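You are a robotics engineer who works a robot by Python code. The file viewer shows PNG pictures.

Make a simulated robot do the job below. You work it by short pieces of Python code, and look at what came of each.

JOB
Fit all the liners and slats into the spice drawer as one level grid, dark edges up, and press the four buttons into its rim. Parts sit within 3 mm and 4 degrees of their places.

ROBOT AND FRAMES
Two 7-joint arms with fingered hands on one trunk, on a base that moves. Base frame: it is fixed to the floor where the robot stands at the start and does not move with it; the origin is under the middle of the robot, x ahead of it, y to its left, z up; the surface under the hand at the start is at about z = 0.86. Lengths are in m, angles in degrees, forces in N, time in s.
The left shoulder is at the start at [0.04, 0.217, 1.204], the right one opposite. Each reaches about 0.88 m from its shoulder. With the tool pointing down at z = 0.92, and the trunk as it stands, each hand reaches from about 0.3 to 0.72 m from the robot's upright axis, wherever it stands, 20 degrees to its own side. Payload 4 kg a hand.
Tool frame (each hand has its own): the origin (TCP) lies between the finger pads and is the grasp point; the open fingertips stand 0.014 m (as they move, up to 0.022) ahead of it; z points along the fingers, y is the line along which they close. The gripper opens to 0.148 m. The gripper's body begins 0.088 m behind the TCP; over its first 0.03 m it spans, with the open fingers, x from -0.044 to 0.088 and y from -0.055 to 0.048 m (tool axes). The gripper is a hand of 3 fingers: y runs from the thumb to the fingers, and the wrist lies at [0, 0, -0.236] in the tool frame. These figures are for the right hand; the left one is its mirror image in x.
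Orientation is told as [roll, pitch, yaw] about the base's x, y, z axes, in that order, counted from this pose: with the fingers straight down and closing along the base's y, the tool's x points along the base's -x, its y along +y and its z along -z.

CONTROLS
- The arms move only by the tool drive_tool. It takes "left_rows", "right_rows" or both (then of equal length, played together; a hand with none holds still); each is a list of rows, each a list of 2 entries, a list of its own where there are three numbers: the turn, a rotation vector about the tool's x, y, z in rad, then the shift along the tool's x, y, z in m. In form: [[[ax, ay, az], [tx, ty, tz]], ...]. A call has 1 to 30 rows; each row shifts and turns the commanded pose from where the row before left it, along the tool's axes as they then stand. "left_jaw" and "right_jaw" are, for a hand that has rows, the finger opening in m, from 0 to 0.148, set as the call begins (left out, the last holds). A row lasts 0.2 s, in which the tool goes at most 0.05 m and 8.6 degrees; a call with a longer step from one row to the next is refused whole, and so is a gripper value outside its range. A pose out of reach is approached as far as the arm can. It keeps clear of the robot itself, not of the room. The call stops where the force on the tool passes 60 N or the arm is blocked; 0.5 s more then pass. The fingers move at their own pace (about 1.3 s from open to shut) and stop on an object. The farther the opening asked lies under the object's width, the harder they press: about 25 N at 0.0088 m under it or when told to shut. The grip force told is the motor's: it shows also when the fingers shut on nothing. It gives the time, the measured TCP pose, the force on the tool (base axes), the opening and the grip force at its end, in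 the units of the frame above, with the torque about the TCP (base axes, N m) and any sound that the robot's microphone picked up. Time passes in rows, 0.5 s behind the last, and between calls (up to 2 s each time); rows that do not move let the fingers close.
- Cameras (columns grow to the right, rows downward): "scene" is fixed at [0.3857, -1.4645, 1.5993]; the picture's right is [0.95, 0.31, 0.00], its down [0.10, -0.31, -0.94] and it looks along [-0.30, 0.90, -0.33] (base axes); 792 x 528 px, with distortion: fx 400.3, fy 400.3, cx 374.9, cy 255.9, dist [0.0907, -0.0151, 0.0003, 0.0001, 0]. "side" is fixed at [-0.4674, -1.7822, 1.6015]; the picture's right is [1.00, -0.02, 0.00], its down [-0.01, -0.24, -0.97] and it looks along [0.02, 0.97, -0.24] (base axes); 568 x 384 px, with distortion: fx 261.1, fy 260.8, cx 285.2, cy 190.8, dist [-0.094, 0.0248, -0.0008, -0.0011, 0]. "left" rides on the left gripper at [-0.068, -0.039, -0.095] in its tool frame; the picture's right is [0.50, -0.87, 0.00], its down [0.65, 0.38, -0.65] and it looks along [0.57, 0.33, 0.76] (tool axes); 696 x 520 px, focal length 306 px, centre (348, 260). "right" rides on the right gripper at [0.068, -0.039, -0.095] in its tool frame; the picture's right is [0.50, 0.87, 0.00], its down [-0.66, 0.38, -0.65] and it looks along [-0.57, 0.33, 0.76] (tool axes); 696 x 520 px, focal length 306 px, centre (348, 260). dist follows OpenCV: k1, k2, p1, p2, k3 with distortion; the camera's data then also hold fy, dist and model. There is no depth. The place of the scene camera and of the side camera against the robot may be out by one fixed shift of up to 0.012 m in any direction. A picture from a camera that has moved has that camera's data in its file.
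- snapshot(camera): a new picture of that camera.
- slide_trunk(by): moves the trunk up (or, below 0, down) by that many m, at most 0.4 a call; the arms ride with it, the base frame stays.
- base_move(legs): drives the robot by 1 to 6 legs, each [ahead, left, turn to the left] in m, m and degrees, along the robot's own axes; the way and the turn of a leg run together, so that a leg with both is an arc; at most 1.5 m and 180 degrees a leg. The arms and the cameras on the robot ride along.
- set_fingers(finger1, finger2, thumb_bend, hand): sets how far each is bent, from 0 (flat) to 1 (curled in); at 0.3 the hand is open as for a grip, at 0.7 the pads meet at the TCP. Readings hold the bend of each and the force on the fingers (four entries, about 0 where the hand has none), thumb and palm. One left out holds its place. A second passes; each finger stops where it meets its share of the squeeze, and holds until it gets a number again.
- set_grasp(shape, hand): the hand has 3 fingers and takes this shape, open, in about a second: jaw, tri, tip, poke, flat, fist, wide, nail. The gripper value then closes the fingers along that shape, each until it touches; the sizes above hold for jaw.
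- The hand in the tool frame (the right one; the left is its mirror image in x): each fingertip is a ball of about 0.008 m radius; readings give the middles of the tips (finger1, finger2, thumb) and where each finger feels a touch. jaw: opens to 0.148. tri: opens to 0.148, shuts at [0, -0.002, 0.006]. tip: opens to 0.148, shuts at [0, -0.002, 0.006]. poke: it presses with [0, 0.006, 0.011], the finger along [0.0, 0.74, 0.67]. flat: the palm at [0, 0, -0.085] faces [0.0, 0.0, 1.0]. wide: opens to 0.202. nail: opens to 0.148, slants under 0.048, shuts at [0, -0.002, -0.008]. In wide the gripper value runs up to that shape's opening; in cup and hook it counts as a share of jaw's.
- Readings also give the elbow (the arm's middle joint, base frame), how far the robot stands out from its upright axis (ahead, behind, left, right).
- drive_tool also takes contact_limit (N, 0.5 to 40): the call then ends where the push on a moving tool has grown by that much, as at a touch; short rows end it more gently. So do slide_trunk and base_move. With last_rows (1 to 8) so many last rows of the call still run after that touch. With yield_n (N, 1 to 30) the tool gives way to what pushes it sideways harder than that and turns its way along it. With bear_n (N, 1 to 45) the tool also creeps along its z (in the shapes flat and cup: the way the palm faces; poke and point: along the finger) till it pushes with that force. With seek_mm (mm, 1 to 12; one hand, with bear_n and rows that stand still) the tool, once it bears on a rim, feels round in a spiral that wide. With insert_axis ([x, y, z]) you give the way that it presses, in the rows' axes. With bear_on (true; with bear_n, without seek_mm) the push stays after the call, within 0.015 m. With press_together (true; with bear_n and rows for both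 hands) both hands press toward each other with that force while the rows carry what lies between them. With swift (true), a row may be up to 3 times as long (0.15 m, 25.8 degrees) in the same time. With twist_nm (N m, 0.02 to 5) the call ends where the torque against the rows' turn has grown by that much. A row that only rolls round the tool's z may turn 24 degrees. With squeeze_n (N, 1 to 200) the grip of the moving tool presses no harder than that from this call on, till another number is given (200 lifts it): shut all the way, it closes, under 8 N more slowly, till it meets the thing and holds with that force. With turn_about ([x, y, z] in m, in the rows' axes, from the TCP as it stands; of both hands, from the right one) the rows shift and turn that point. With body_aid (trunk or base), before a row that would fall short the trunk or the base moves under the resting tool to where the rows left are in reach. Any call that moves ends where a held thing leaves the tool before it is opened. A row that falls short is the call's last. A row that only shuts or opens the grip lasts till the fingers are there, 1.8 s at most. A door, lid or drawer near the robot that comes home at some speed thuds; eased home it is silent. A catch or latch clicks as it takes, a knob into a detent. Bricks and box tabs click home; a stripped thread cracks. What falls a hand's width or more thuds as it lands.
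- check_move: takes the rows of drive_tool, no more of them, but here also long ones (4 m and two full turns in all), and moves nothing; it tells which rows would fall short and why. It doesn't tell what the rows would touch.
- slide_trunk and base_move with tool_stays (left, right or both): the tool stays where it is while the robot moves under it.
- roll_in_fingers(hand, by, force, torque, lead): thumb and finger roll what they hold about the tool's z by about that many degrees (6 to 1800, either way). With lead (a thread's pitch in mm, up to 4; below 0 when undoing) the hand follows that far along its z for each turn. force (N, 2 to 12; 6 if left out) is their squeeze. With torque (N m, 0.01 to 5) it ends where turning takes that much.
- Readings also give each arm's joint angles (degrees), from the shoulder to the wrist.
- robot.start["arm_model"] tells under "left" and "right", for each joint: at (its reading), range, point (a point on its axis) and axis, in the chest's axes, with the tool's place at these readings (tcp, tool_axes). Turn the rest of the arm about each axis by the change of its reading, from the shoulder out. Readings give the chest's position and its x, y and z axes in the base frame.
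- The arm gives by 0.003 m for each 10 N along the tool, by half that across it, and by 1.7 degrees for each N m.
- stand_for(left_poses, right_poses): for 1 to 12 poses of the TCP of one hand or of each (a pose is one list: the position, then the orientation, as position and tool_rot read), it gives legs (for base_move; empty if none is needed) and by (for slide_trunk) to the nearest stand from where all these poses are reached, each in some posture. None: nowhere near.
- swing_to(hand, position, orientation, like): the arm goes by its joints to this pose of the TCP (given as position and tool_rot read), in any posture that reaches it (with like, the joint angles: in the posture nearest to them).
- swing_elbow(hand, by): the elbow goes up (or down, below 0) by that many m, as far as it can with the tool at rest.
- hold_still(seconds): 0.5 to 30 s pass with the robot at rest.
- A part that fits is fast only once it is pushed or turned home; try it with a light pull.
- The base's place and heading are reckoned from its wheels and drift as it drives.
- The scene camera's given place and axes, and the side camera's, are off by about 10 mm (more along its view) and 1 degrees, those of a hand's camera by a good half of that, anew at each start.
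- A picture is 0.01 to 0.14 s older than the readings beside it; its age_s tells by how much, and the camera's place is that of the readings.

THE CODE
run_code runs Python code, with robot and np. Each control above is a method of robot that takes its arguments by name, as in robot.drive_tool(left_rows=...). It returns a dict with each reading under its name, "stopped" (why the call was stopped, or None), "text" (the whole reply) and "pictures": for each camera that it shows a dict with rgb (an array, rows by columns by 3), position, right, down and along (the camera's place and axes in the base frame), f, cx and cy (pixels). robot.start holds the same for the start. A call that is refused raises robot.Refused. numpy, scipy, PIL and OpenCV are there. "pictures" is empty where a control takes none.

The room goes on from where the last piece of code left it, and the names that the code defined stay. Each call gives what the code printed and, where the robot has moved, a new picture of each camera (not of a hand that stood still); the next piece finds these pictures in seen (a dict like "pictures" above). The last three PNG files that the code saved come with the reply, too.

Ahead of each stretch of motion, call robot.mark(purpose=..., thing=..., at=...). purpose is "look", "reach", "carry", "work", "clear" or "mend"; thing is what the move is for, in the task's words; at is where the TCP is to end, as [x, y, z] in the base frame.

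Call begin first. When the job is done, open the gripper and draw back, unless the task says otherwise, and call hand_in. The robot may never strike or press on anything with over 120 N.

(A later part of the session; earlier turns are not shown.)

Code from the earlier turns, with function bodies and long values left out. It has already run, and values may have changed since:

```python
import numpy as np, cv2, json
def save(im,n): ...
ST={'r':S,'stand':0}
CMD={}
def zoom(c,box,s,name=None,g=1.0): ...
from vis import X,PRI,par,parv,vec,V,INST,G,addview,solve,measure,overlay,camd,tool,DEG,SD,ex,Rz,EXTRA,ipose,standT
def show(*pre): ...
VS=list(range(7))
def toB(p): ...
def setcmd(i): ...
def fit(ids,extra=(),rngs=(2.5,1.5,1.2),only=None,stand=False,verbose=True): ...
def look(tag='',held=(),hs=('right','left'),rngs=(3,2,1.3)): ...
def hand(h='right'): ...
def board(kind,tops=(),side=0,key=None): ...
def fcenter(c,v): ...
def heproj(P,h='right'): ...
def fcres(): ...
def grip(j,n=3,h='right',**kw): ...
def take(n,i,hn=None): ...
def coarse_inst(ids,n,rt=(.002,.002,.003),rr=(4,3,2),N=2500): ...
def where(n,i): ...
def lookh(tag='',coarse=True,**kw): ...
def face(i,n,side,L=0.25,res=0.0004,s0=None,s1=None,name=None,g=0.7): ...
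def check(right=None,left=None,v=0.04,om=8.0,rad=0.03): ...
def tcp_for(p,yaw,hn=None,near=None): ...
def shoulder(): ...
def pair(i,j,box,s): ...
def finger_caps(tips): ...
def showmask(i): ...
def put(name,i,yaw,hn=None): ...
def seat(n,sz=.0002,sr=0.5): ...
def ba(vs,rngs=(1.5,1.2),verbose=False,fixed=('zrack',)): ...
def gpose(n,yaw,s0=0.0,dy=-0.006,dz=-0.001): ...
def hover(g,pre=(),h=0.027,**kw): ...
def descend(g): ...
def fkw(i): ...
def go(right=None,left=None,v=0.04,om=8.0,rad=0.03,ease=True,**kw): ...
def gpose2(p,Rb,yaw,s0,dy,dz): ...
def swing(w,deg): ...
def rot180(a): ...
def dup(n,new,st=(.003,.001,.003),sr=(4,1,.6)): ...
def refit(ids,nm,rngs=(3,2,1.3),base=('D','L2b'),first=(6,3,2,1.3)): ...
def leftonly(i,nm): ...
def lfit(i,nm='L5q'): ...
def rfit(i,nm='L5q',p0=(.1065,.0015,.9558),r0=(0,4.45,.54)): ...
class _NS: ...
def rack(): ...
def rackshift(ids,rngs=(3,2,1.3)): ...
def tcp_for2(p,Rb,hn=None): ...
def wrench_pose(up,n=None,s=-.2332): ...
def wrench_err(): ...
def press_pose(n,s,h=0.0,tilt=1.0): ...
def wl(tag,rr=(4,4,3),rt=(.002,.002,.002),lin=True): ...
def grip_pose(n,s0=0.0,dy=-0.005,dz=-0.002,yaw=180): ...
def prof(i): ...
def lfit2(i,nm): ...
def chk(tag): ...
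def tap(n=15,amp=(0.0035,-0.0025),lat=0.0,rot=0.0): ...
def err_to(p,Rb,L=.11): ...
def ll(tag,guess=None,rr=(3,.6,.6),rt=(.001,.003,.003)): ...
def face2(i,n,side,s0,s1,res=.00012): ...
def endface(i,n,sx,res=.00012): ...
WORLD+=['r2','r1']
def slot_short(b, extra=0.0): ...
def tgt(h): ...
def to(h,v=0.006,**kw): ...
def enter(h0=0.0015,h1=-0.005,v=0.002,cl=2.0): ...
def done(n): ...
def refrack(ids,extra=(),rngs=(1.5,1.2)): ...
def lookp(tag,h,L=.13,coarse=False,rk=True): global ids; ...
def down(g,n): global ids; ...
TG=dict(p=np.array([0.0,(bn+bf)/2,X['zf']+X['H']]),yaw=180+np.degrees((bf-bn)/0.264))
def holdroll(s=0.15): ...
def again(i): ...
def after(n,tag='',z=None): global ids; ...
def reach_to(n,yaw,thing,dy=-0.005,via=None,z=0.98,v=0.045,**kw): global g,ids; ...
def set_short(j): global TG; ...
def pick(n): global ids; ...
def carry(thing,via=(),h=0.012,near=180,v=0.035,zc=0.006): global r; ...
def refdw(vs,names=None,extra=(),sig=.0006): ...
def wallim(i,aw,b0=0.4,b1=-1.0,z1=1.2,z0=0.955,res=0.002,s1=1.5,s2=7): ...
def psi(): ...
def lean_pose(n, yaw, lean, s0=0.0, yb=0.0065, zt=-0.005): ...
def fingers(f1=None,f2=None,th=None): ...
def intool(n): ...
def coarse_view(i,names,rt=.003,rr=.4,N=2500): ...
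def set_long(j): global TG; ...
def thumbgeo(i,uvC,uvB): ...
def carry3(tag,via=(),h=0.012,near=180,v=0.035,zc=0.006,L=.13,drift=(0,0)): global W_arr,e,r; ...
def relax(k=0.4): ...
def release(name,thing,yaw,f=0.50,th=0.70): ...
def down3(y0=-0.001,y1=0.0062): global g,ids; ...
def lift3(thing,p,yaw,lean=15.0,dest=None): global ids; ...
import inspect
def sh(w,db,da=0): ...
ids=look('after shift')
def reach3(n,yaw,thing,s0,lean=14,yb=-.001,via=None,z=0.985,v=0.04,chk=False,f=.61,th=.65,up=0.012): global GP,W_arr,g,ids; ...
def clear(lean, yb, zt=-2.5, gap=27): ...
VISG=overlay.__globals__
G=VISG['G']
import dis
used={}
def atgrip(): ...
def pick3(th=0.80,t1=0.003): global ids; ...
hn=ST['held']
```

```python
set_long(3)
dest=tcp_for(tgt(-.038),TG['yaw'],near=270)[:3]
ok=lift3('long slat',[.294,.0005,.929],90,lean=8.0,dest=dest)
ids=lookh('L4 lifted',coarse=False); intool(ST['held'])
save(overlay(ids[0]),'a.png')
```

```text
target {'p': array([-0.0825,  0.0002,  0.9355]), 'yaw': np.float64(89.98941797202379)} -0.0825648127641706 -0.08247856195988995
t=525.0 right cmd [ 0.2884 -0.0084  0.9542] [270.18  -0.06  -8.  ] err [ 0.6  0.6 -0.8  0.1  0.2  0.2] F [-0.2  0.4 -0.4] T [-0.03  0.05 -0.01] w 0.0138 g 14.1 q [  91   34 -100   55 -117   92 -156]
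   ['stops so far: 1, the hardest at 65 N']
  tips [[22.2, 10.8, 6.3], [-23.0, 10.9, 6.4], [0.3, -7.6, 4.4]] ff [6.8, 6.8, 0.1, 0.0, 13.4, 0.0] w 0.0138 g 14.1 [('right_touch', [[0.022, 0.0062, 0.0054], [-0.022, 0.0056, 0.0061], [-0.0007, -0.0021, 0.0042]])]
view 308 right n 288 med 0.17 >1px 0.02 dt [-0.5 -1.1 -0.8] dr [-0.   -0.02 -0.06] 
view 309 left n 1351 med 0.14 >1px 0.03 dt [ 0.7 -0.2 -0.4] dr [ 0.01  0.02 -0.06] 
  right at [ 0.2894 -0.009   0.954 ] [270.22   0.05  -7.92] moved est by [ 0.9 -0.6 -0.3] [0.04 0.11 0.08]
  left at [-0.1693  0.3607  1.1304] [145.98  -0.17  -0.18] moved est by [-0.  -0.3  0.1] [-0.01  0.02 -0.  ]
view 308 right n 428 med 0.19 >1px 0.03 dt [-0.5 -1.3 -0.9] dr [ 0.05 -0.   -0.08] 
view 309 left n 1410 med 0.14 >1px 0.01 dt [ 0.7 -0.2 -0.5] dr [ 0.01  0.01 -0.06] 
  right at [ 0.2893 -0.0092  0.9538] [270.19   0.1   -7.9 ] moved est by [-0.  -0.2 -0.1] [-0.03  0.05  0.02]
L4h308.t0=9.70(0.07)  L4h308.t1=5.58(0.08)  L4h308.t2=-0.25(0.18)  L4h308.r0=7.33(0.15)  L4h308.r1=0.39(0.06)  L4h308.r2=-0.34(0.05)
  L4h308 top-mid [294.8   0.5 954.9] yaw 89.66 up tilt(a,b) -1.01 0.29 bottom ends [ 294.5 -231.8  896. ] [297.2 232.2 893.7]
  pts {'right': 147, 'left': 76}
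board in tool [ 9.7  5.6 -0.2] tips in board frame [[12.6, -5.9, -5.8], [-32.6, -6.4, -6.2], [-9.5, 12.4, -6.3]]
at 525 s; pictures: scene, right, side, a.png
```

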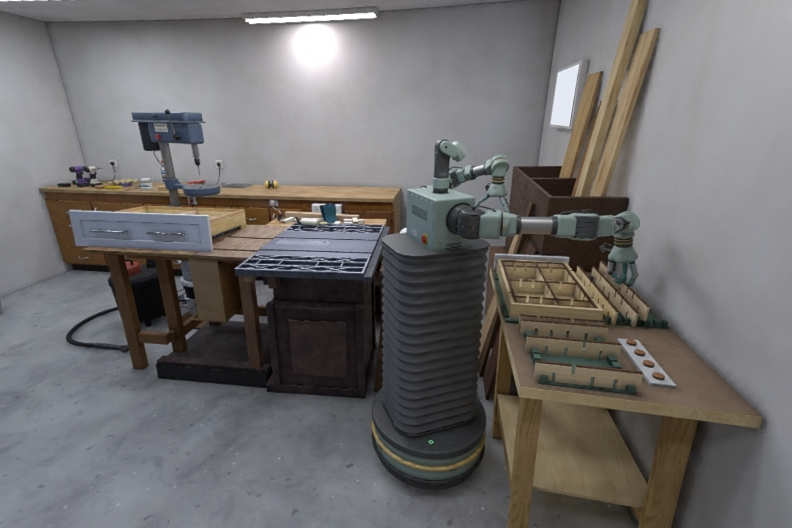

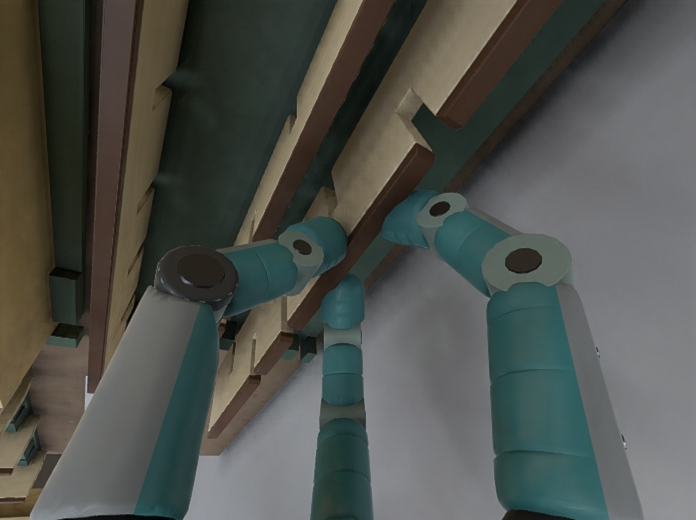

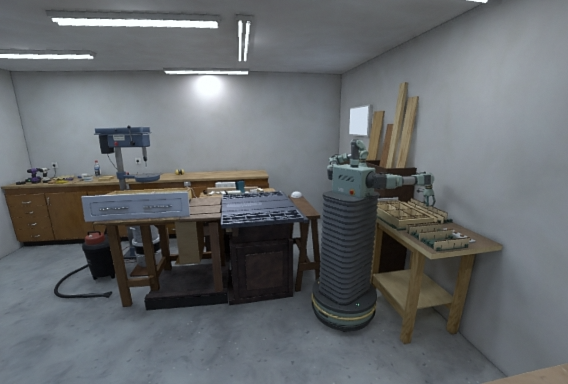

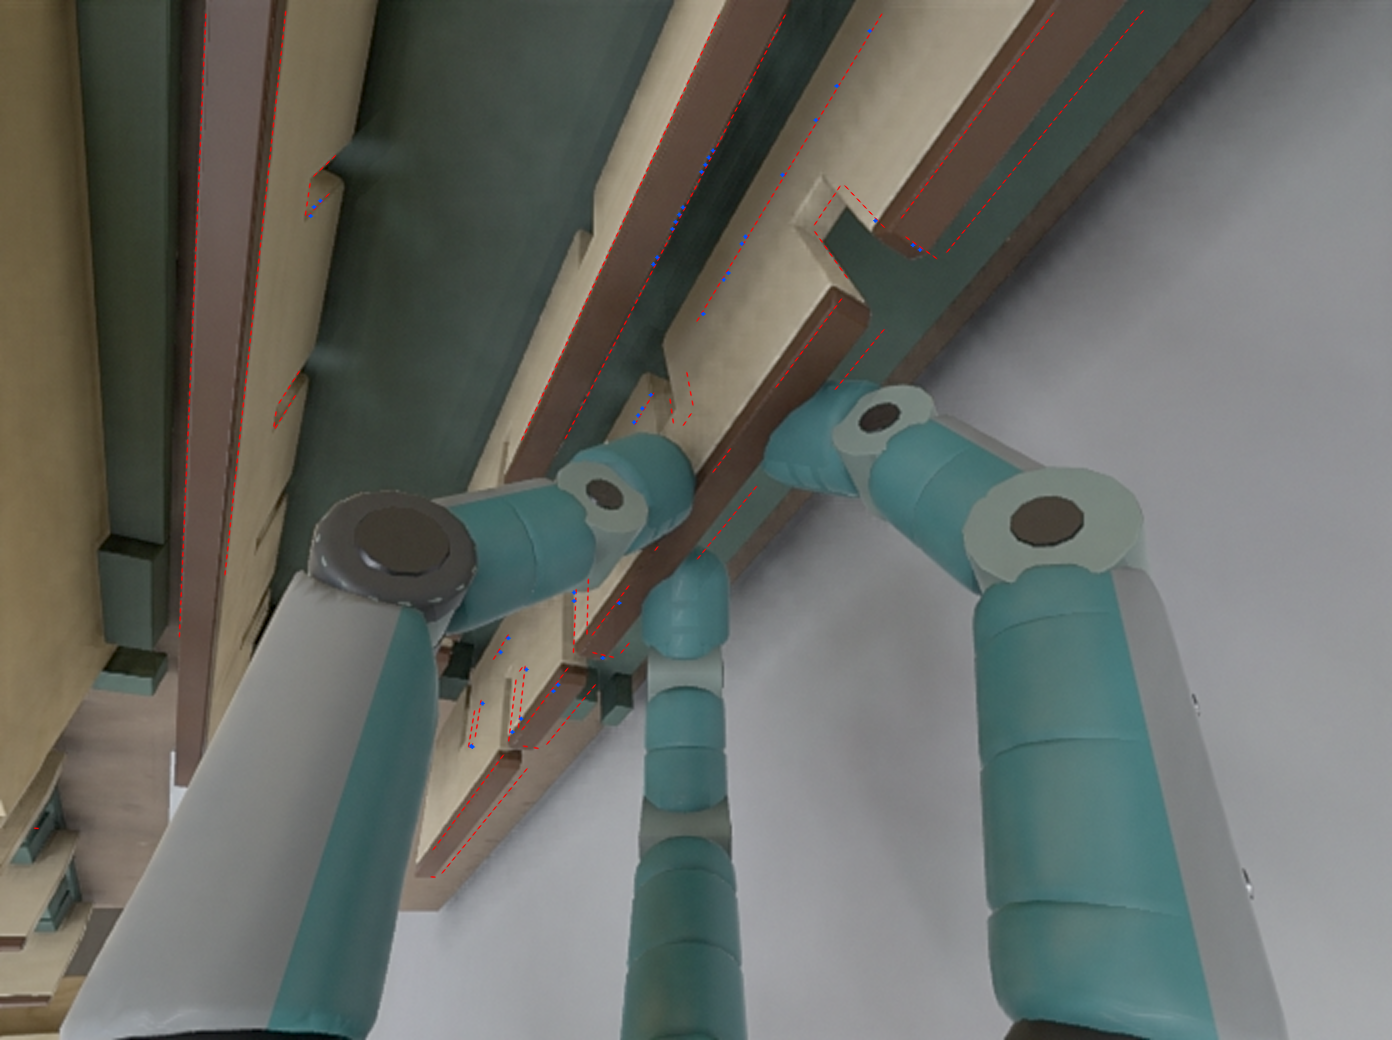

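```python
def midy():
    t=np.array(ST['r']['right_fingertips']); return (t[2,1]+(t[0,1]+t[1,1])/2)/2
def refith(r0=None,rr=(3,1,.7),t1=None,t2=None):
    hn=ST['held']; X[hn+'.t1']=midy() if t1 is None else t1; PRI[hn+'.t1']=(X[hn+'.t1'],.003)
    if t2 is not None: X[hn+'.t2']=t2
    if r0 is not None: X[hn+'.r0']=r0*DEG; PRI[hn+'.r0']=(r0*DEG,3*DEG)
    coarse_inst(ids,hn,rt=(.0015,.0015,.002),rr=rr,N=4000)
    fit(ids,extra=[hn],rngs=(2.5,1.5,1.2)); setcmd(ids[0]); show(hn+'.'); where(hn,ids[0]); intool(hn); print('  pts',{V[i]['hand']:len(V[i]['obs'].get(hn,[[]])[0]) for i in ids})
X[ST['held']+'.r1']=0; X[ST['held']+'.r2']=0
refith(r0=8,t2=-.0025)
save(overlay(ids[0],(180,0,620,460),2.5),'a.png')
```

```text
coarse L4h308 [-0.6 -0.4  0.4] [ 1.58 -0.21  0.19] score 0.72
view 308 right n 590 med 0.15 >1px 0.01 dt [-0.5 -1.1 -0.8] dr [-0.03 -0.02 -0.06] 
view 309 left n 1431 med 0.14 >1px 0.01 dt [ 0.8 -0.2 -0.4] dr [ 0.01  0.02 -0.06] 
  right at [ 0.2894 -0.009   0.954 ] [270.22   0.02  -7.92] moved est by [0.  0.2 0.1] [ 0.03 -0.08 -0.02]
L4h308.t0=8.79(0.05)  L4h308.t1=2.31(0.05)  L4h308.t2=-2.14(0.12)  L4h308.r0=9.74(0.06)  L4h308.r1=-0.13(0.05)  L4h308.r2=0.12(0.03)
  L4h308 top-mid [291.3  -0.2 956.4] yaw 90.18 up tilt(a,b) 1.39 -0.11 bottom ends [ 290.6 -232.1  896. ] [289.1 231.9 896.9]
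board in tool [ 8.8  2.3 -2.1] tips in board frame [[13.4, -9.7, -7.0], [-31.8, -9.9, -7.0], [-8.5, 8.7, -8.0]]
  pts {'right': 306, 'left': 97}
at 525 s; pictures: a.png
```

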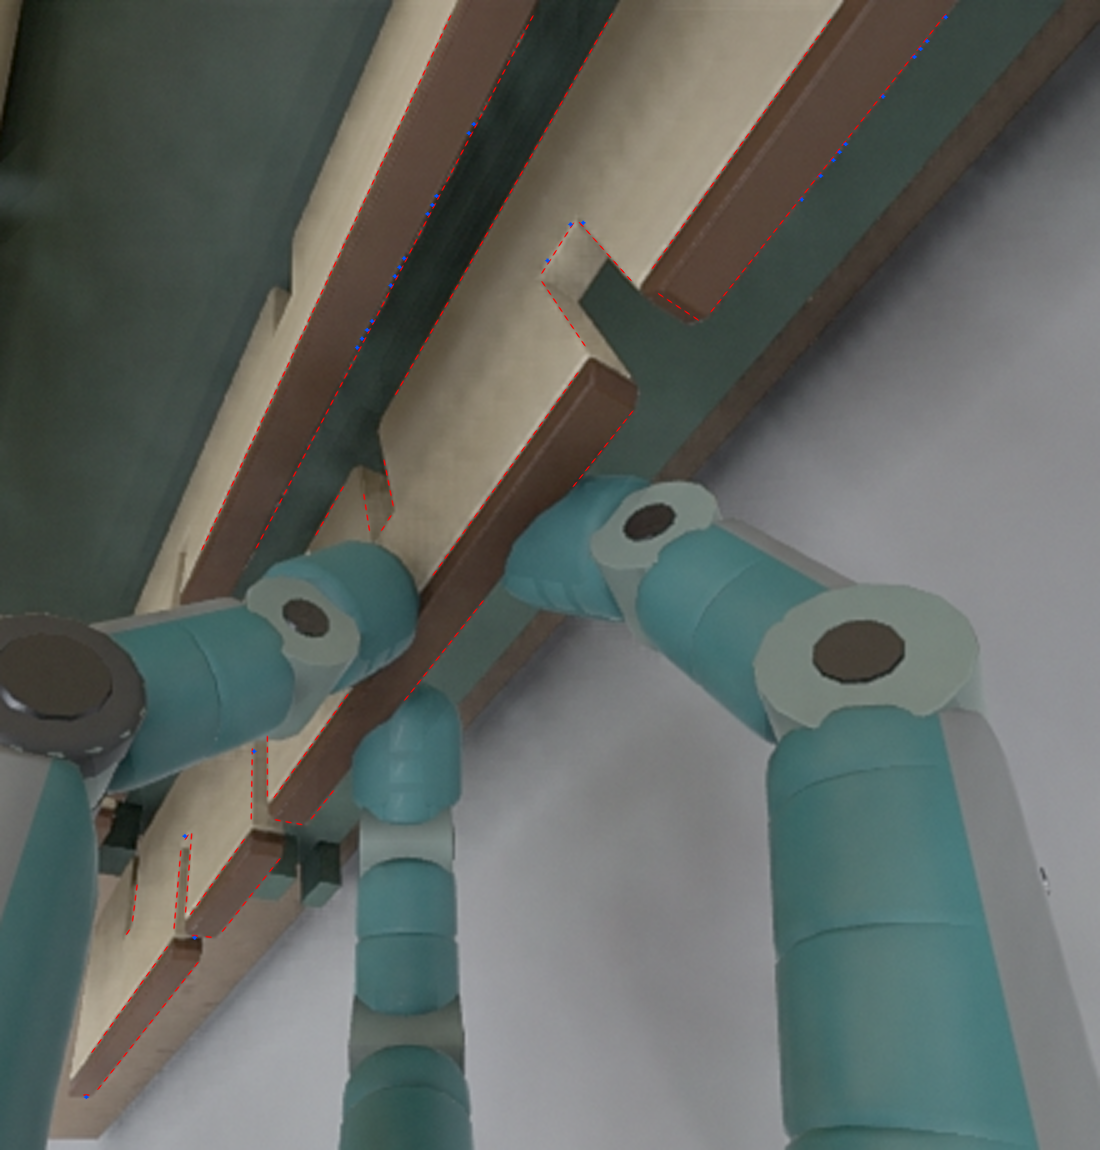

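```python
w=tcp_for(tgt(.012),TG['yaw'],near=270); u=CMD['right'].copy(); u[2]=w[2]+.006; w2=tcp_for(tgt(-.04),TG['yaw'],near=270); print(w)
r=check(right=[u,w,w2])
if 'every row is in reach' in r['text']:
    carry3('L4 over place',h=.012,near=270,L=.23,v=.035)
    save(overlay(ids[0]),'a.png'); save(overlay(ids[1],(200,180,560,460),4),'b.png')
```

```text
[ -0.0845  -0.0086   1.0055 270.0398  -0.1229  -9.3048]
every row is in reach
t=529.2 right cmd [-0.0845 -0.0086  1.0055] [270.04  -0.12  -9.3 ] err [ 1.6  2.1 -0.4  0.1  0.1  0.1] F [ 0.6 -0.7 -1.5] T [-0.03  0.    0.01] w 0.0138 g 14.0 q [  97   37  -93  143 -130  113  -82]
   ['stops so far: 1, the hardest at 65 N']
  tips [[22.2, 10.8, 6.3], [-23.0, 10.9, 6.4], [0.3, -7.6, 4.4]] ff [6.5, 6.7, 0.0, 0.0, 13.3, 0.1] w 0.0138 g 14.0 [('right_touch', [[0.0219, 0.0055, 0.0047], [-0.0219, 0.0056, 0.0061], [0.0, -0.0021, 0.0044]])]
view 310 right n 1183 med 0.25 >1px 0.02 dt [-0.4  0.3 -0.4] dr [-0.06 -0.04 -0.07] 
view 311 left n 1038 med 0.14 >1px 0.04 dt [ 0.7 -0.2 -0.5] dr [-0.    0.01 -0.06] 
  right at [-0.0816 -0.0065  1.006 ] [270.14  -0.    -9.27] moved est by [2.9 2.  0.5] [0.1  0.12 0.03]
  left at [-0.1695  0.3611  1.1303] [145.97  -0.2   -0.2 ] moved est by [-0.3  0.5 -0.1] [-0.01 -0.03 -0.02]
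  coarse L4h310 [0.5 0.1 0.1] [-0.8   0.36 -0.24] score 0.65
view 310 right n 1453 med 0.20 >1px 0.01 dt [-0.4  0.3 -0.4] dr [-0.06 -0.03 -0.07] 
view 311 left n 1129 med 0.14 >1px 0.02 dt [ 0.7 -0.2 -0.5] dr [-0.    0.02 -0.07] 
  right at [-0.0816 -0.0065  1.006 ] [270.14  -0.    -9.27] moved est by [0. 0. 0.] [-0. -0.  0.]
L4h310.t0=9.08(0.04)  L4h310.t1=2.22(0.05)  L4h310.t2=-2.12(0.11)  L4h310.r0=9.06(0.07)  L4h310.r1=0.02(0.05)  L4h310.r2=-0.01(0.02)
  L4h310 top-mid [ -79.7    2.6 1008.4] yaw 89.96 up tilt(a,b) -0.64 0.03 bottom ends [ -79.3 -229.5  948.5] [-78.9 234.5 948.3]
  pts {'right': 281, 'left': 110}
view 310 right n 1469 med 0.21 >1px 0.02 dt [-0.4  0.3 -0.4] dr [-0.07 -0.02 -0.07] 
view 311 left n 1144 med 0.14 >1px 0.03 dt [ 0.8 -0.2 -0.5] dr [-0.01  0.02 -0.07] 
  right at [-0.0816 -0.0065  1.006 ] [270.14  -0.01  -9.26] moved est by [0. 0. 0.] [ 0.   -0.01  0.01]
  err top-mid [2.8 2.4 0.5] bottom -s [3.3 2.3 0.7] +s [3.6 2.3 0.3] rot [-0.04 -0.64 -0.03]
L4h310.t0=9.09(0.04)  L4h310.t1=2.21(0.05)  L4h310.t2=-2.13(0.11)  L4h310.r0=9.05(0.07)  L4h310.r1=0.02(0.05)  L4h310.r2=-0.01(0.02)
at 529 s; pictures: scene, right, side, a.png, b.png
```

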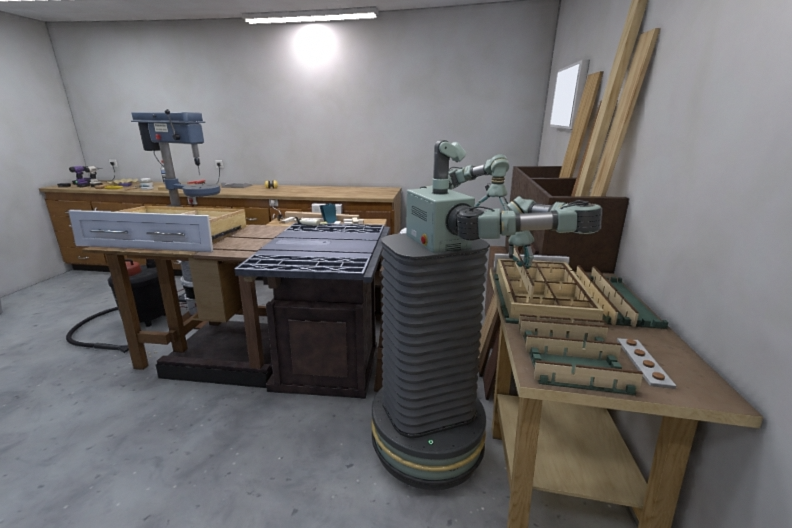

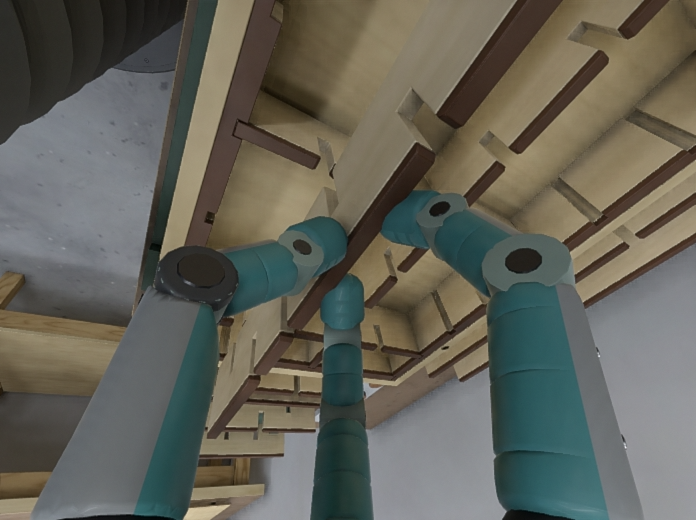

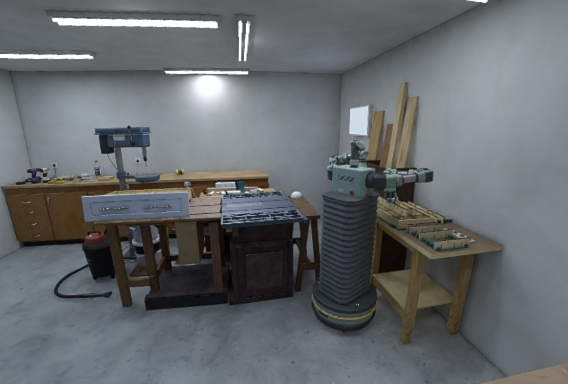

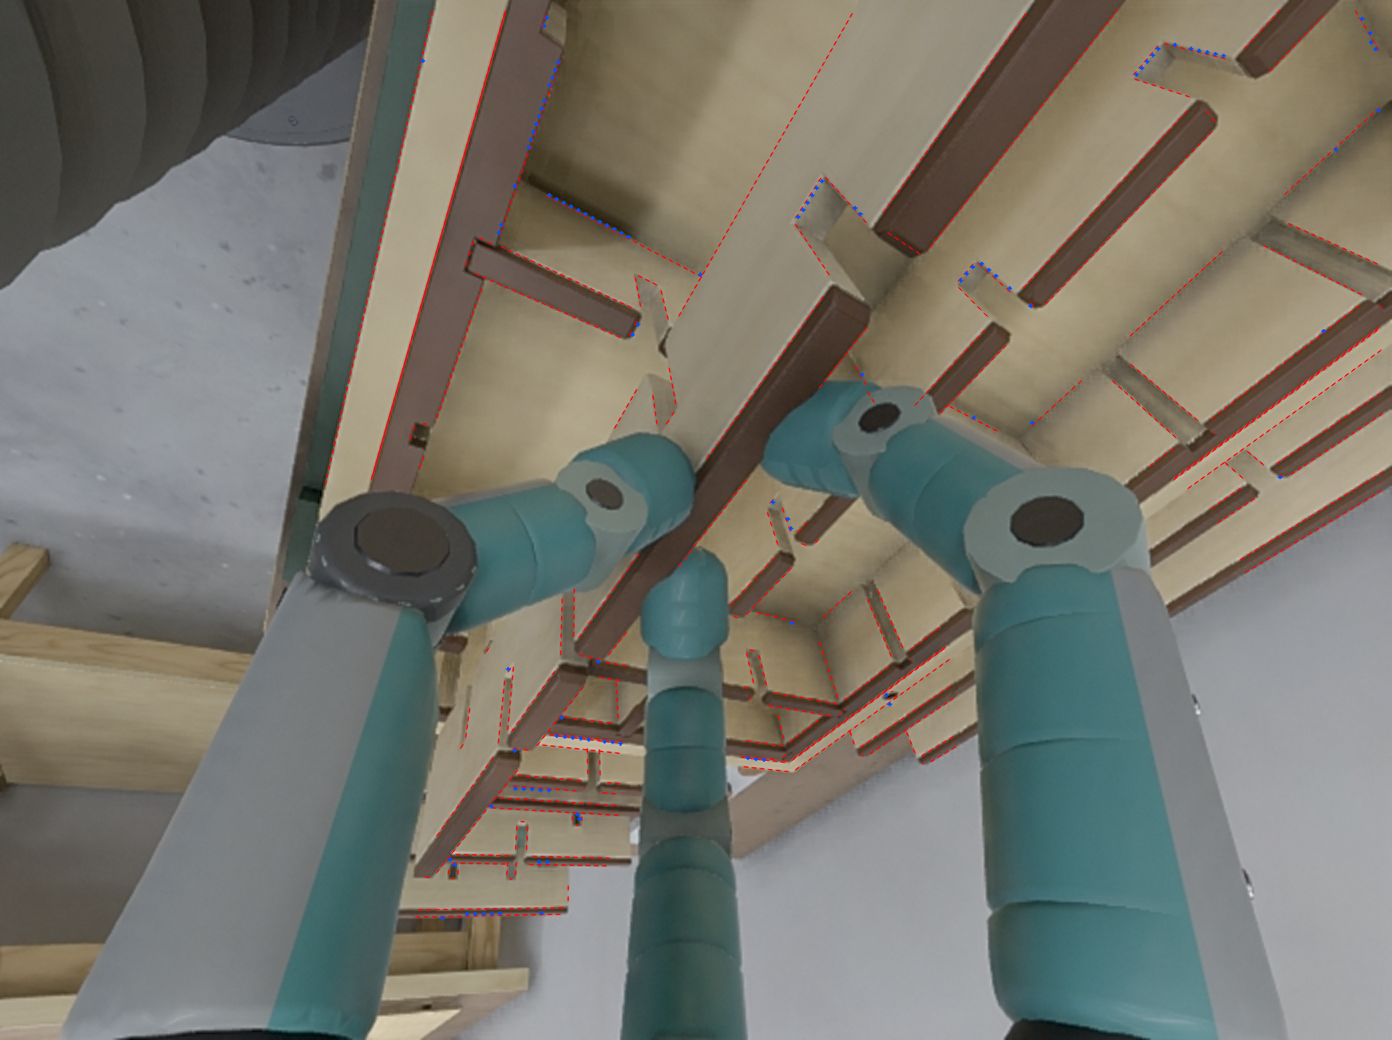

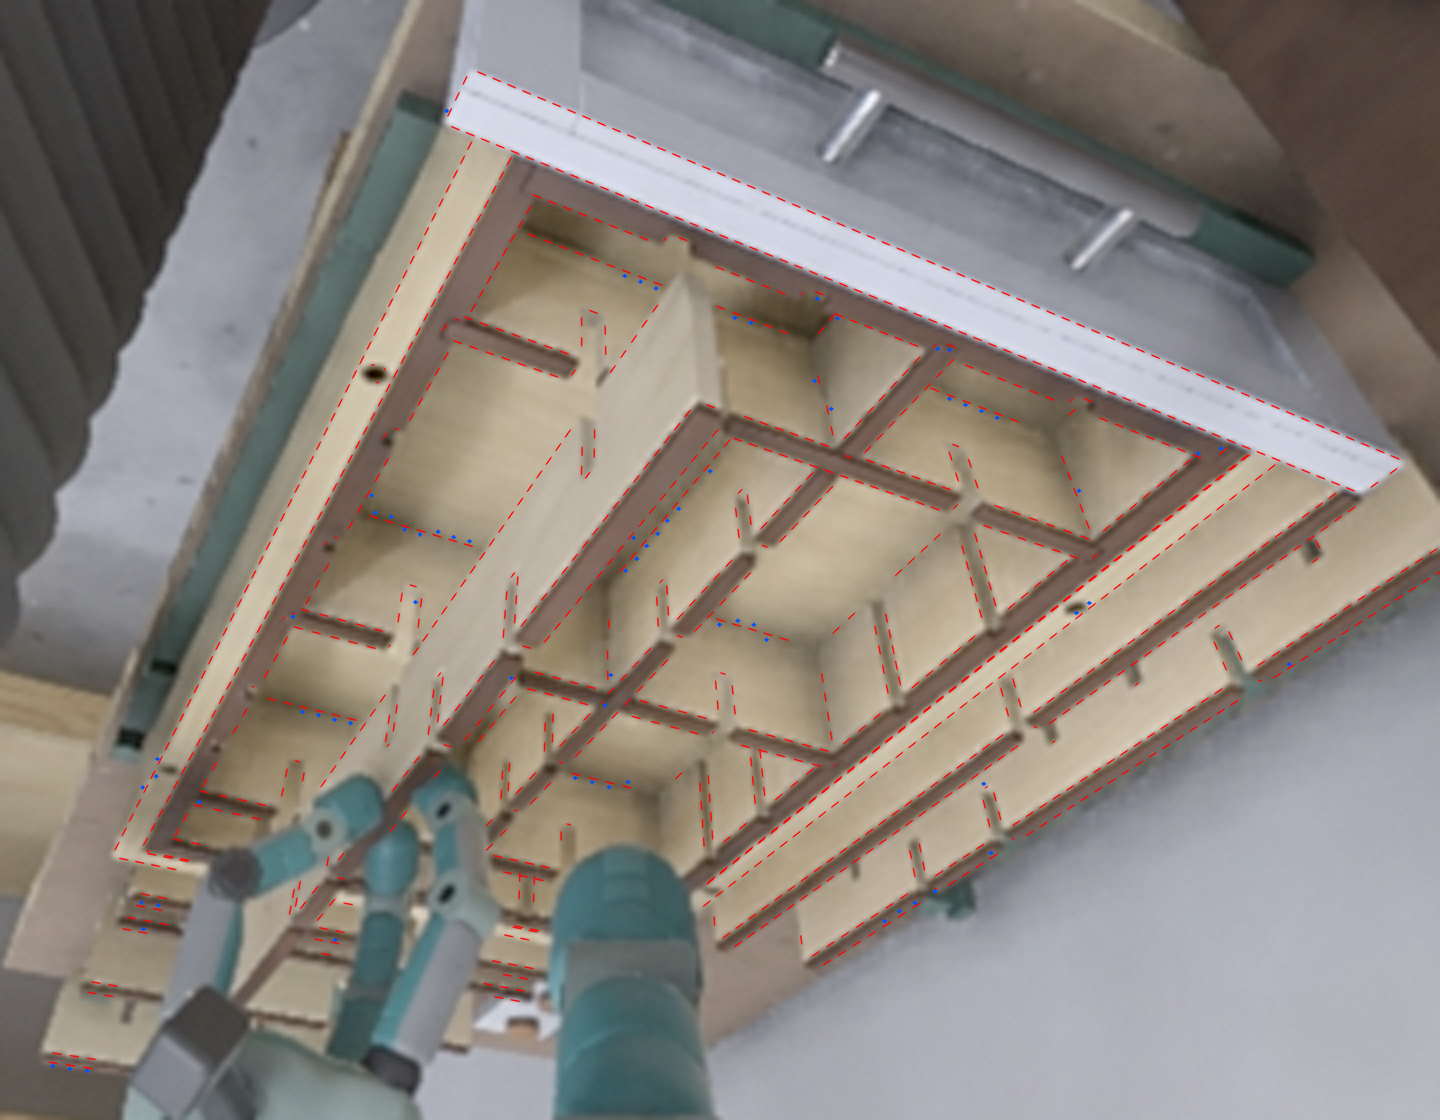

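```python
set_long(3); relax(0.3); r=to(.0025,v=.005); W_arr=tcp_for(tgt(.0025),TG['yaw']); e=lookp('L4 at 2.5',.0025,L=.23); hand()
```

```text
target {'p': array([-0.0825,  0.0002,  0.9355]), 'yaw': np.float64(89.98941797202379)} -0.0825648127641706 -0.08247856195988995
t=530.3 right cmd [-0.0844 -0.0089  0.996 ] [270.17   0.04  -8.62] err [-0.6  2.7 -1.3  0.1 -0.  -0.1] F [ 0.5 -0.6 -1.3] T [-0.02  0.03  0.  ] w 0.0138 g 13.1 q [  96   37  -94  143 -131  113  -81]
   ['stops so far: 1, the hardest at 65 N']
view 312 right n 1187 med 0.26 >1px 0.05 dt [-0.3  0.3 -0.4] dr [-0.05 -0.07 -0.01] 
view 313 left n 1027 med 0.14 >1px 0.03 dt [ 0.7 -0.2 -0.4] dr [-0.    0.02 -0.06] 
  right at [-0.0852 -0.0081  0.9964] [270.2   -0.19  -8.71] moved est by [-0.8  0.7  0.4] [ 0.03 -0.23 -0.09]
  left at [-0.1695  0.3611  1.1302] [145.98  -0.21  -0.19] moved est by [-0.  0. -0.] [ 0.01 -0.    0.01]
view 312 right n 1443 med 0.21 >1px 0.02 dt [-0.3  0.3 -0.4] dr [-0.06 -0.07 -0.  ] 
view 313 left n 1126 med 0.14 >1px 0.01 dt [ 0.8 -0.2 -0.4] dr [-0.    0.02 -0.06] 
  right at [-0.0852 -0.0081  0.9964] [270.2   -0.19  -8.71] moved est by [-0. -0. -0.] [ 0. -0. -0.]
L4h312.t0=9.06(0.04)  L4h312.t1=2.21(0.05)  L4h312.t2=-2.11(0.11)  L4h312.r0=9.06(0.07)  L4h312.r1=0.03(0.05)  L4h312.r2=0.01(0.02)
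  L4h312 top-mid [-83.3   1.  998.8] yaw 90.02 up tilt(a,b) -0.09 0.24 bottom ends [ -83.2 -231.3  939.8] [-83.3 232.7 937.8]
  pts {'right': 293, 'left': 113}
view 312 right n 1480 med 0.22 >1px 0.04 dt [-0.3  0.3 -0.4] dr [-0.06 -0.07 -0.  ] 
view 313 left n 1142 med 0.14 >1px 0.03 dt [ 0.8 -0.2 -0.4] dr [-0.    0.03 -0.06] 
  right at [-0.0852 -0.0081  0.9964] [270.2   -0.19  -8.7 ] moved est by [0. 0. 0.] [ 0.   -0.    0.01]
  err top-mid [-0.8  0.7  0.4] bottom -s [-0.6  0.5  1.3] +s [-0.9  0.5 -0.6] rot [-0.24 -0.08  0.03]
  tips [[22.2, 10.8, 6.3], [-23.0, 10.9, 6.4], [0.3, -7.6, 4.4]] ff [6.6, 6.8, 0.0, 0.0, 13.3, 0.0] w 0.0138 g 13.1 [('right_touch', [[0.0225, 0.0058, 0.0047], [-0.0224, 0.0062, 0.006], [0.0004, -0.0014, 0.0037]])]
at 530 s; pictures: scene, right, side
```

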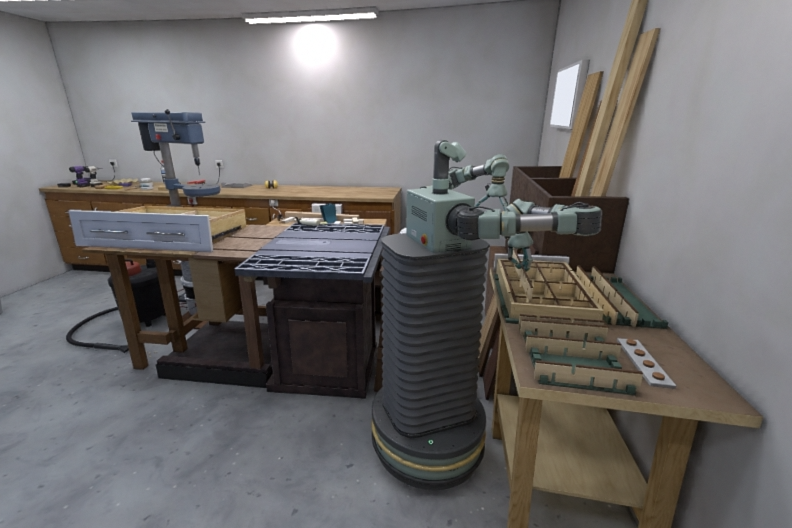

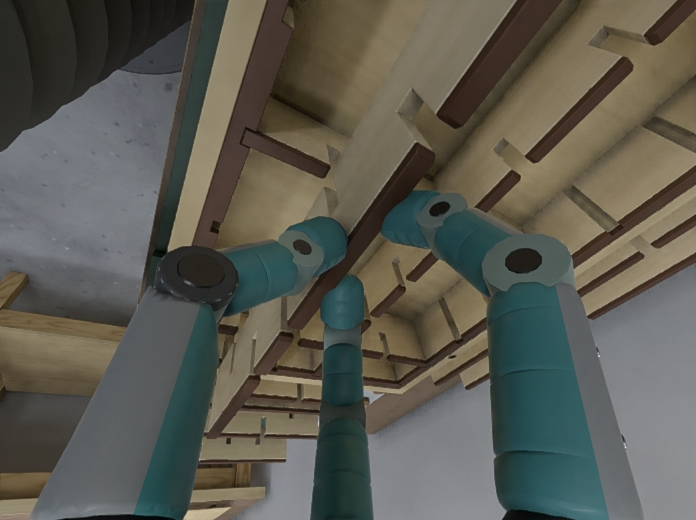

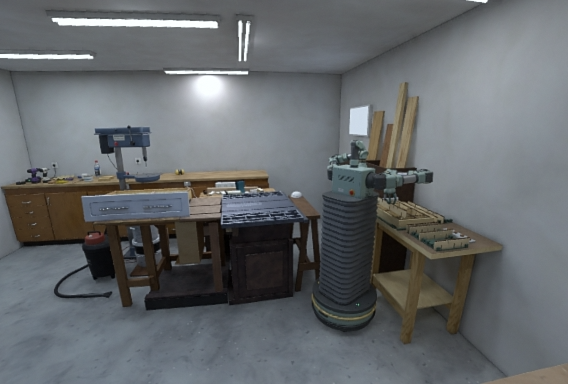

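```python
r=enter(h0=.0015,h1=-.004,v=.0015); e=lookp('L4 entered',-.004,L=.23); hand()
save(overlay(ids[1],(200,180,560,460),4),'b.png')
```

```text
t=532.1 right cmd [-0.0844 -0.0088  0.9895] [270.15   0.04  -8.62] err [-0.3 -0.9 -0.2  0.1 -0.1  0. ] F [-0.3  0.2 -1.3] T [ 0.    0.02 -0.01] w 0.0138 g 13.4 q [  95   37  -95  143 -132  112  -81]
   ['stops so far: 1, the hardest at 65 N']
view 314 right n 1209 med 0.27 >1px 0.06 dt [-0.6 -0.2 -0.1] dr [-0.06 -0.01  0.03] 
view 315 left n 1027 med 0.14 >1px 0.03 dt [ 0.8 -0.2 -0.5] dr [-0.    0.02 -0.07] 
  right at [-0.0843 -0.0089  0.9898] [270.14  -0.21  -8.65] moved est by [ 0.1 -0.1  0.3] [-0.   -0.25 -0.03]
  left at [-0.1695  0.3611  1.1302] [145.97  -0.2   -0.19] moved est by [ 0. -0. -0.] [-0.01  0.    0.  ]
view 314 right n 1470 med 0.22 >1px 0.03 dt [-0.6 -0.2 -0.2] dr [-0.06 -0.01  0.04] 
view 315 left n 1120 med 0.14 >1px 0.01 dt [ 0.9 -0.2 -0.4] dr [-0.    0.03 -0.07] 
  right at [-0.0843 -0.0089  0.9898] [270.15  -0.21  -8.65] moved est by [-0. -0. -0.] [ 0.01 -0.    0.  ]
L4h314.t0=9.08(0.04)  L4h314.t1=2.20(0.05)  L4h314.t2=-2.14(0.11)  L4h314.r0=9.03(0.07)  L4h314.r1=0.02(0.05)  L4h314.r2=0.02(0.02)
  L4h314 top-mid [-82.5   0.2 992.2] yaw 89.98 up tilt(a,b) -0.05 0.24 bottom ends [ -82.5 -232.1  933.2] [-82.3 231.9 931.2]
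  pts {'right': 298, 'left': 109}
view 314 right n 1511 med 0.22 >1px 0.05 dt [-0.7 -0.2 -0.2] dr [-0.06 -0.02  0.04] 
view 315 left n 1140 med 0.14 >1px 0.03 dt [ 0.9 -0.2 -0.4] dr [ 0.    0.02 -0.07] 
  right at [-0.0843 -0.0089  0.9897] [270.15  -0.21  -8.66] moved est by [-0. -0. -0.] [ 0.    0.01 -0.01]
  err top-mid [ 0.  -0.1  0.2] bottom -s [ 0.1 -0.3  1.2] +s [ 0.1 -0.3 -0.7] rot [-0.24 -0.06 -0.01]
  tips [[22.2, 10.8, 6.3], [-23.0, 10.9, 6.4], [0.3, -7.6, 4.4]] ff [6.5, 6.7, 0.0, 0.0, 13.2, 0.1] w 0.0138 g 13.4 [('right_touch', [[0.0222, 0.0058, 0.0051], [-0.0218, 0.006, 0.0058], [0.0002, -0.0021, 0.0032]])]
at 532 s; pictures: scene, right, side, b.png
```

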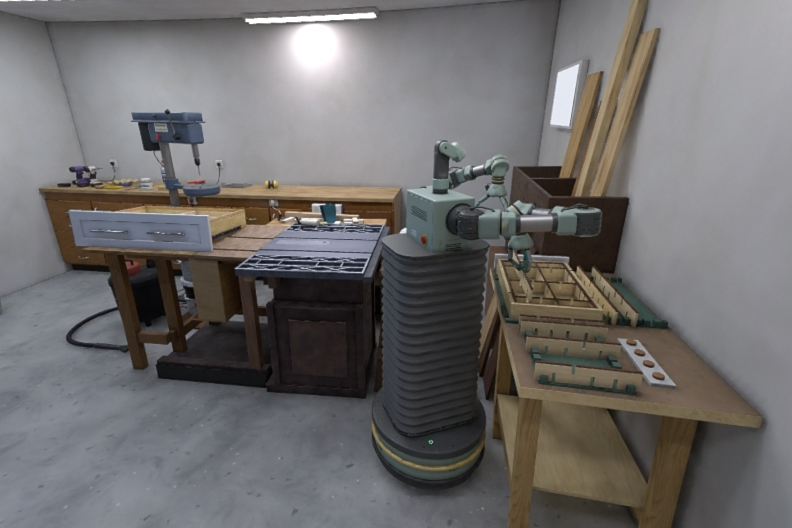

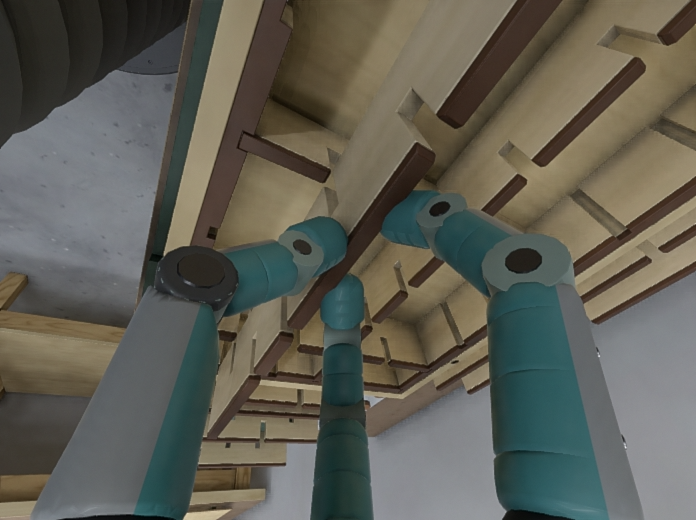

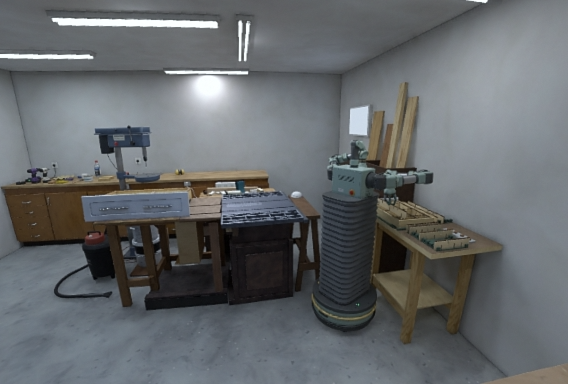

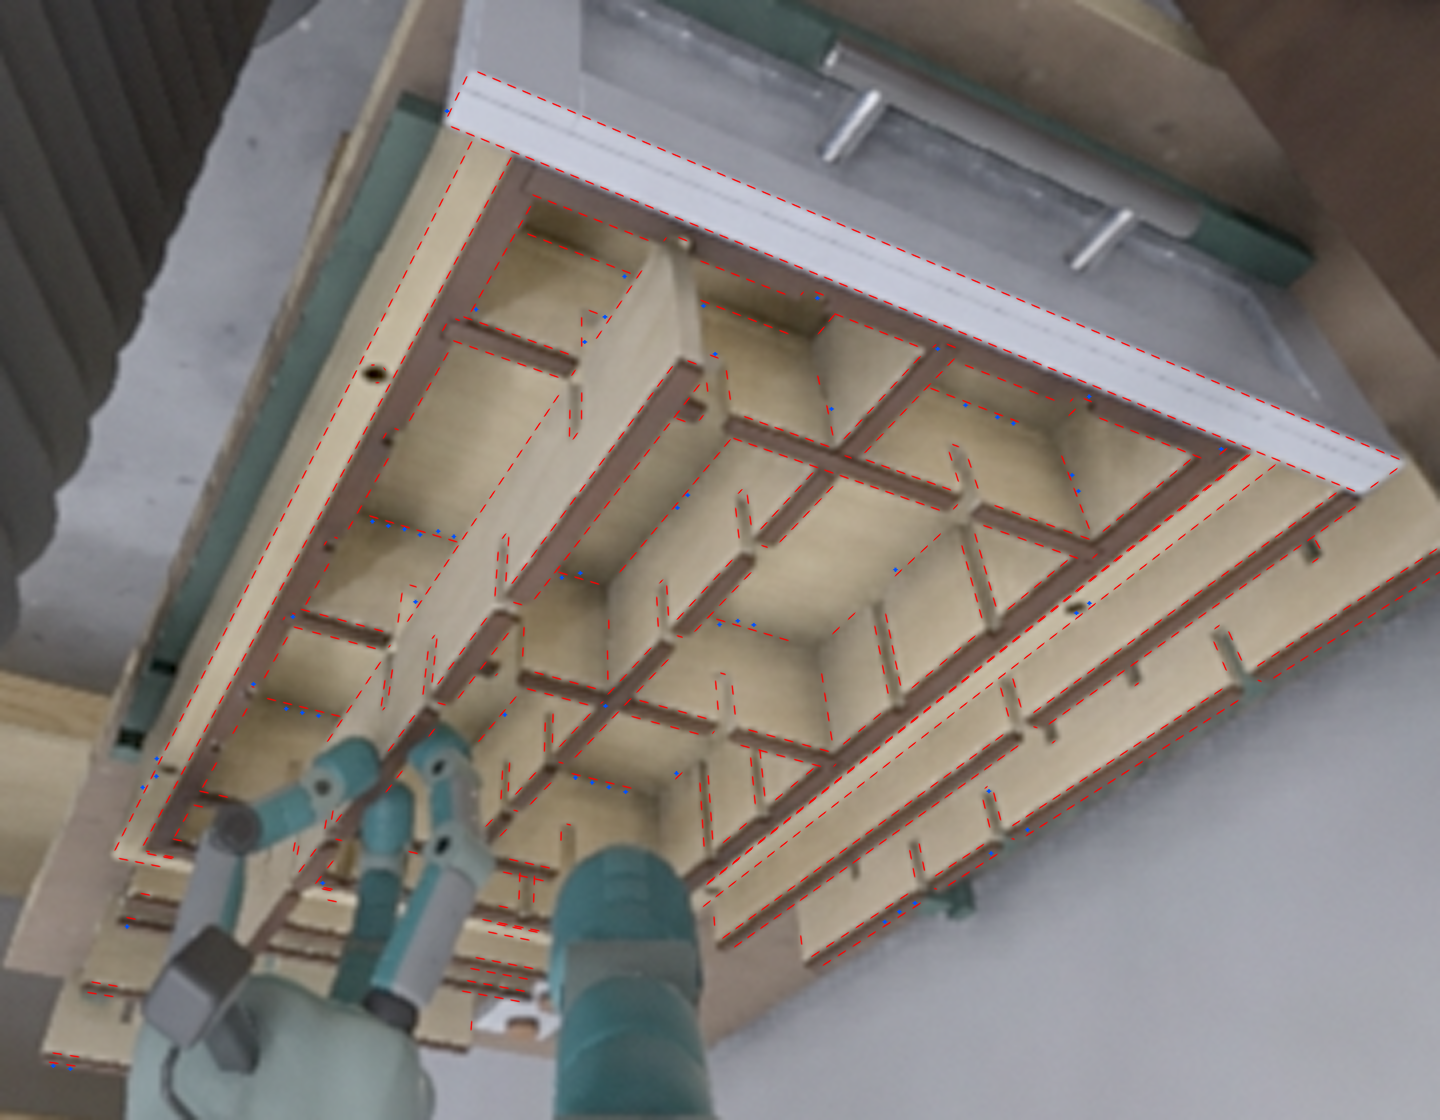

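```python
r=to(-.041,v=.006,contact_limit=4); e=lookp('L4 low',-.041,L=.23); hand()
```

```text
t=534.4 right cmd [-0.0844 -0.0088  0.9525] [270.14   0.03  -8.6 ] err [-0.4  0.   0.2 -0.   0.4  0.1] F [ 0.  -3.1  0.7] T [0.09 0.02 0.  ] w 0.0129 g 13.9 q [  91   37  -99  143 -139  110  -79]
   ['stops so far: 1, the hardest at 65 N']
view 316 right n 1209 med 0.33 >1px 0.07 dt [ 0.3 -0.7  1.1] dr [-0.13  0.05 -0.  ] 
view 317 left n 1000 med 0.14 >1px 0.01 dt [ 0.7 -0.1 -0.4] dr [-0.01  0.03 -0.06] 
  right at [-0.0847 -0.0096  0.9535] [270.14   0.41  -8.49] moved est by [-0.3 -0.8  1.1] [-0.    0.38  0.11]
  left at [-0.1696  0.3606  1.1305] [145.98  -0.18  -0.19] moved est by [-0.1 -0.5  0.3] [ 0.01  0.02 -0.  ]
view 316 right n 1341 med 0.33 >1px 0.04 dt [ 0.3 -0.7  1.2] dr [-0.12  0.07 -0.01] 
view 317 left n 1059 med 0.15 >1px 0.01 dt [ 0.6 -0.2 -0.5] dr [-0.01  0.02 -0.05] 
  right at [-0.0846 -0.0096  0.9536] [270.13   0.41  -8.46] moved est by [ 0.  -0.   0.1] [-0.01  0.    0.03]
L4h316.t0=8.81(0.05)  L4h316.t1=2.44(0.09)  L4h316.t2=-2.64(0.22)  L4h316.r0=8.31(0.12)  L4h316.r1=-0.70(0.12)  L4h316.r2=-0.07(0.05)
  L4h316 top-mid [-82.6  -0.9 956.7] yaw 89.98 up tilt(a,b) -0.59 -1.11 bottom ends [ -82.1 -231.6  892.2] [-81.9 232.3 901.2]
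  pts {'right': 150, 'left': 66}
view 316 right n 1410 med 0.34 >1px 0.08 dt [ 0.3 -0.7  1.3] dr [-0.12  0.08 -0.01] 
view 317 left n 1078 med 0.16 >1px 0.01 dt [ 0.6 -0.2 -0.5] dr [-0.01  0.01 -0.04] 
  right at [-0.0846 -0.0096  0.9537] [270.13   0.42  -8.46] moved est by [0. 0. 0.] [-0.    0.01  0.  ]
  err top-mid [-0.1 -1.1  1.9] bottom -s [ 0.5  0.3 -3.4] +s [0.7 0.2 7.2] rot [ 1.33 -0.67 -0.04]
  tips [[21.5, 10.7, 5.7], [-23.0, 10.9, 6.4], [0.3, -7.6, 4.4]] ff [7.6, 6.7, 0.0, 0.2, 13.9, 0.1] w 0.0129 g 13.9 [('right_touch', [[0.0212, 0.0065, 0.005], [-0.0223, 0.0057, 0.0056], [-0.0002, -0.0021, 0.0035]])]
at 534 s; pictures: scene, right, side
```

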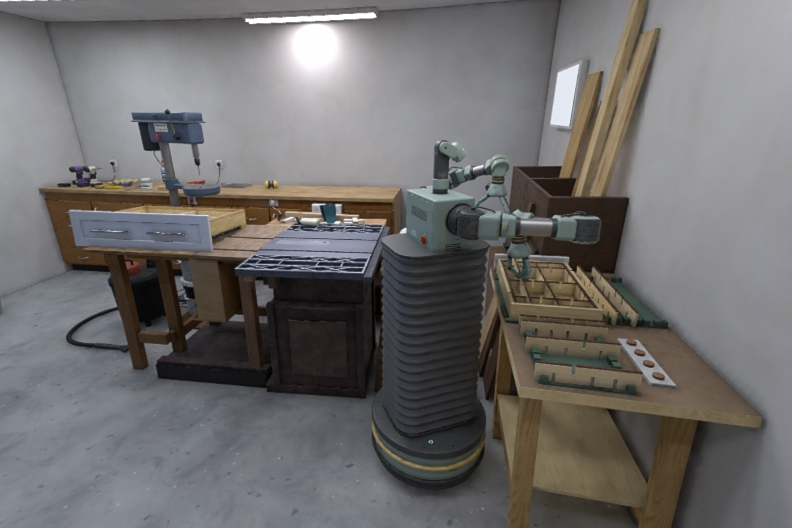

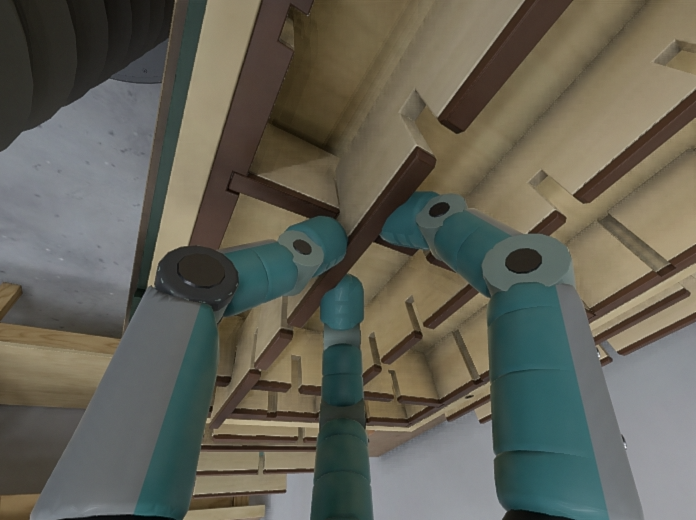

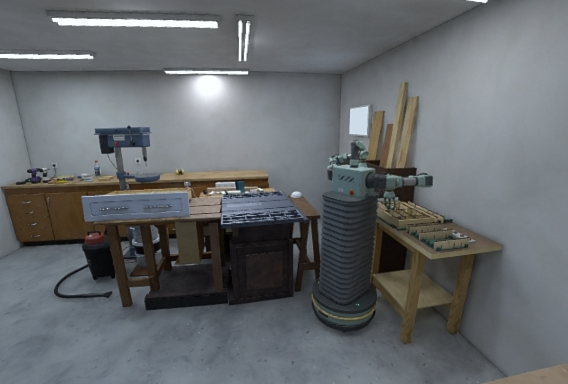

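```python
refith(rr=(1.5,2,.3),t1=.0022)
save(overlay(ids[0]),'a.png'); save(overlay(ids[1],(200,180,480,440),5),'b.png'); zoom(V[ids[1]],(300,220,420,320),9,'c.png')
```

```text
coarse L4h316 [-0.  -0.3 -0.5] [ 0.08 -0.99  0.03] score 0.70
view 316 right n 1477 med 0.28 >1px 0.03 dt [ 0.3 -0.7  1.2] dr [-0.12  0.06 -0.  ] 
view 317 left n 1079 med 0.15 >1px 0.01 dt [ 0.7 -0.1 -0.3] dr [-0.01  0.04 -0.06] 
  right at [-0.0847 -0.0097  0.9536] [270.14   0.41  -8.48] moved est by [-0.  -0.  -0.1] [ 0.01 -0.01 -0.02]
L4h316.t0=8.48(0.04)  L4h316.t1=2.24(0.06)  L4h316.t2=-2.62(0.13)  L4h316.r0=8.19(0.08)  L4h316.r1=-2.08(0.06)  L4h316.r2=-0.07(0.03)
  L4h316 top-mid [-82.9  -1.2 956.6] yaw 90.11 up tilt(a,b) -0.72 -2.48 bottom ends [ -81.7 -230.4  886.6] [-82.5 233.2 906.7]
board in tool [ 8.5  2.2 -2.6] tips in board frame [[12.8, -9.5, -7.6], [-31.7, -9.8, -6.6], [-8.5, 8.8, -8.0]]
  pts {'right': 282, 'left': 86}
at 534 s; pictures: a.png, b.png, c.png
```

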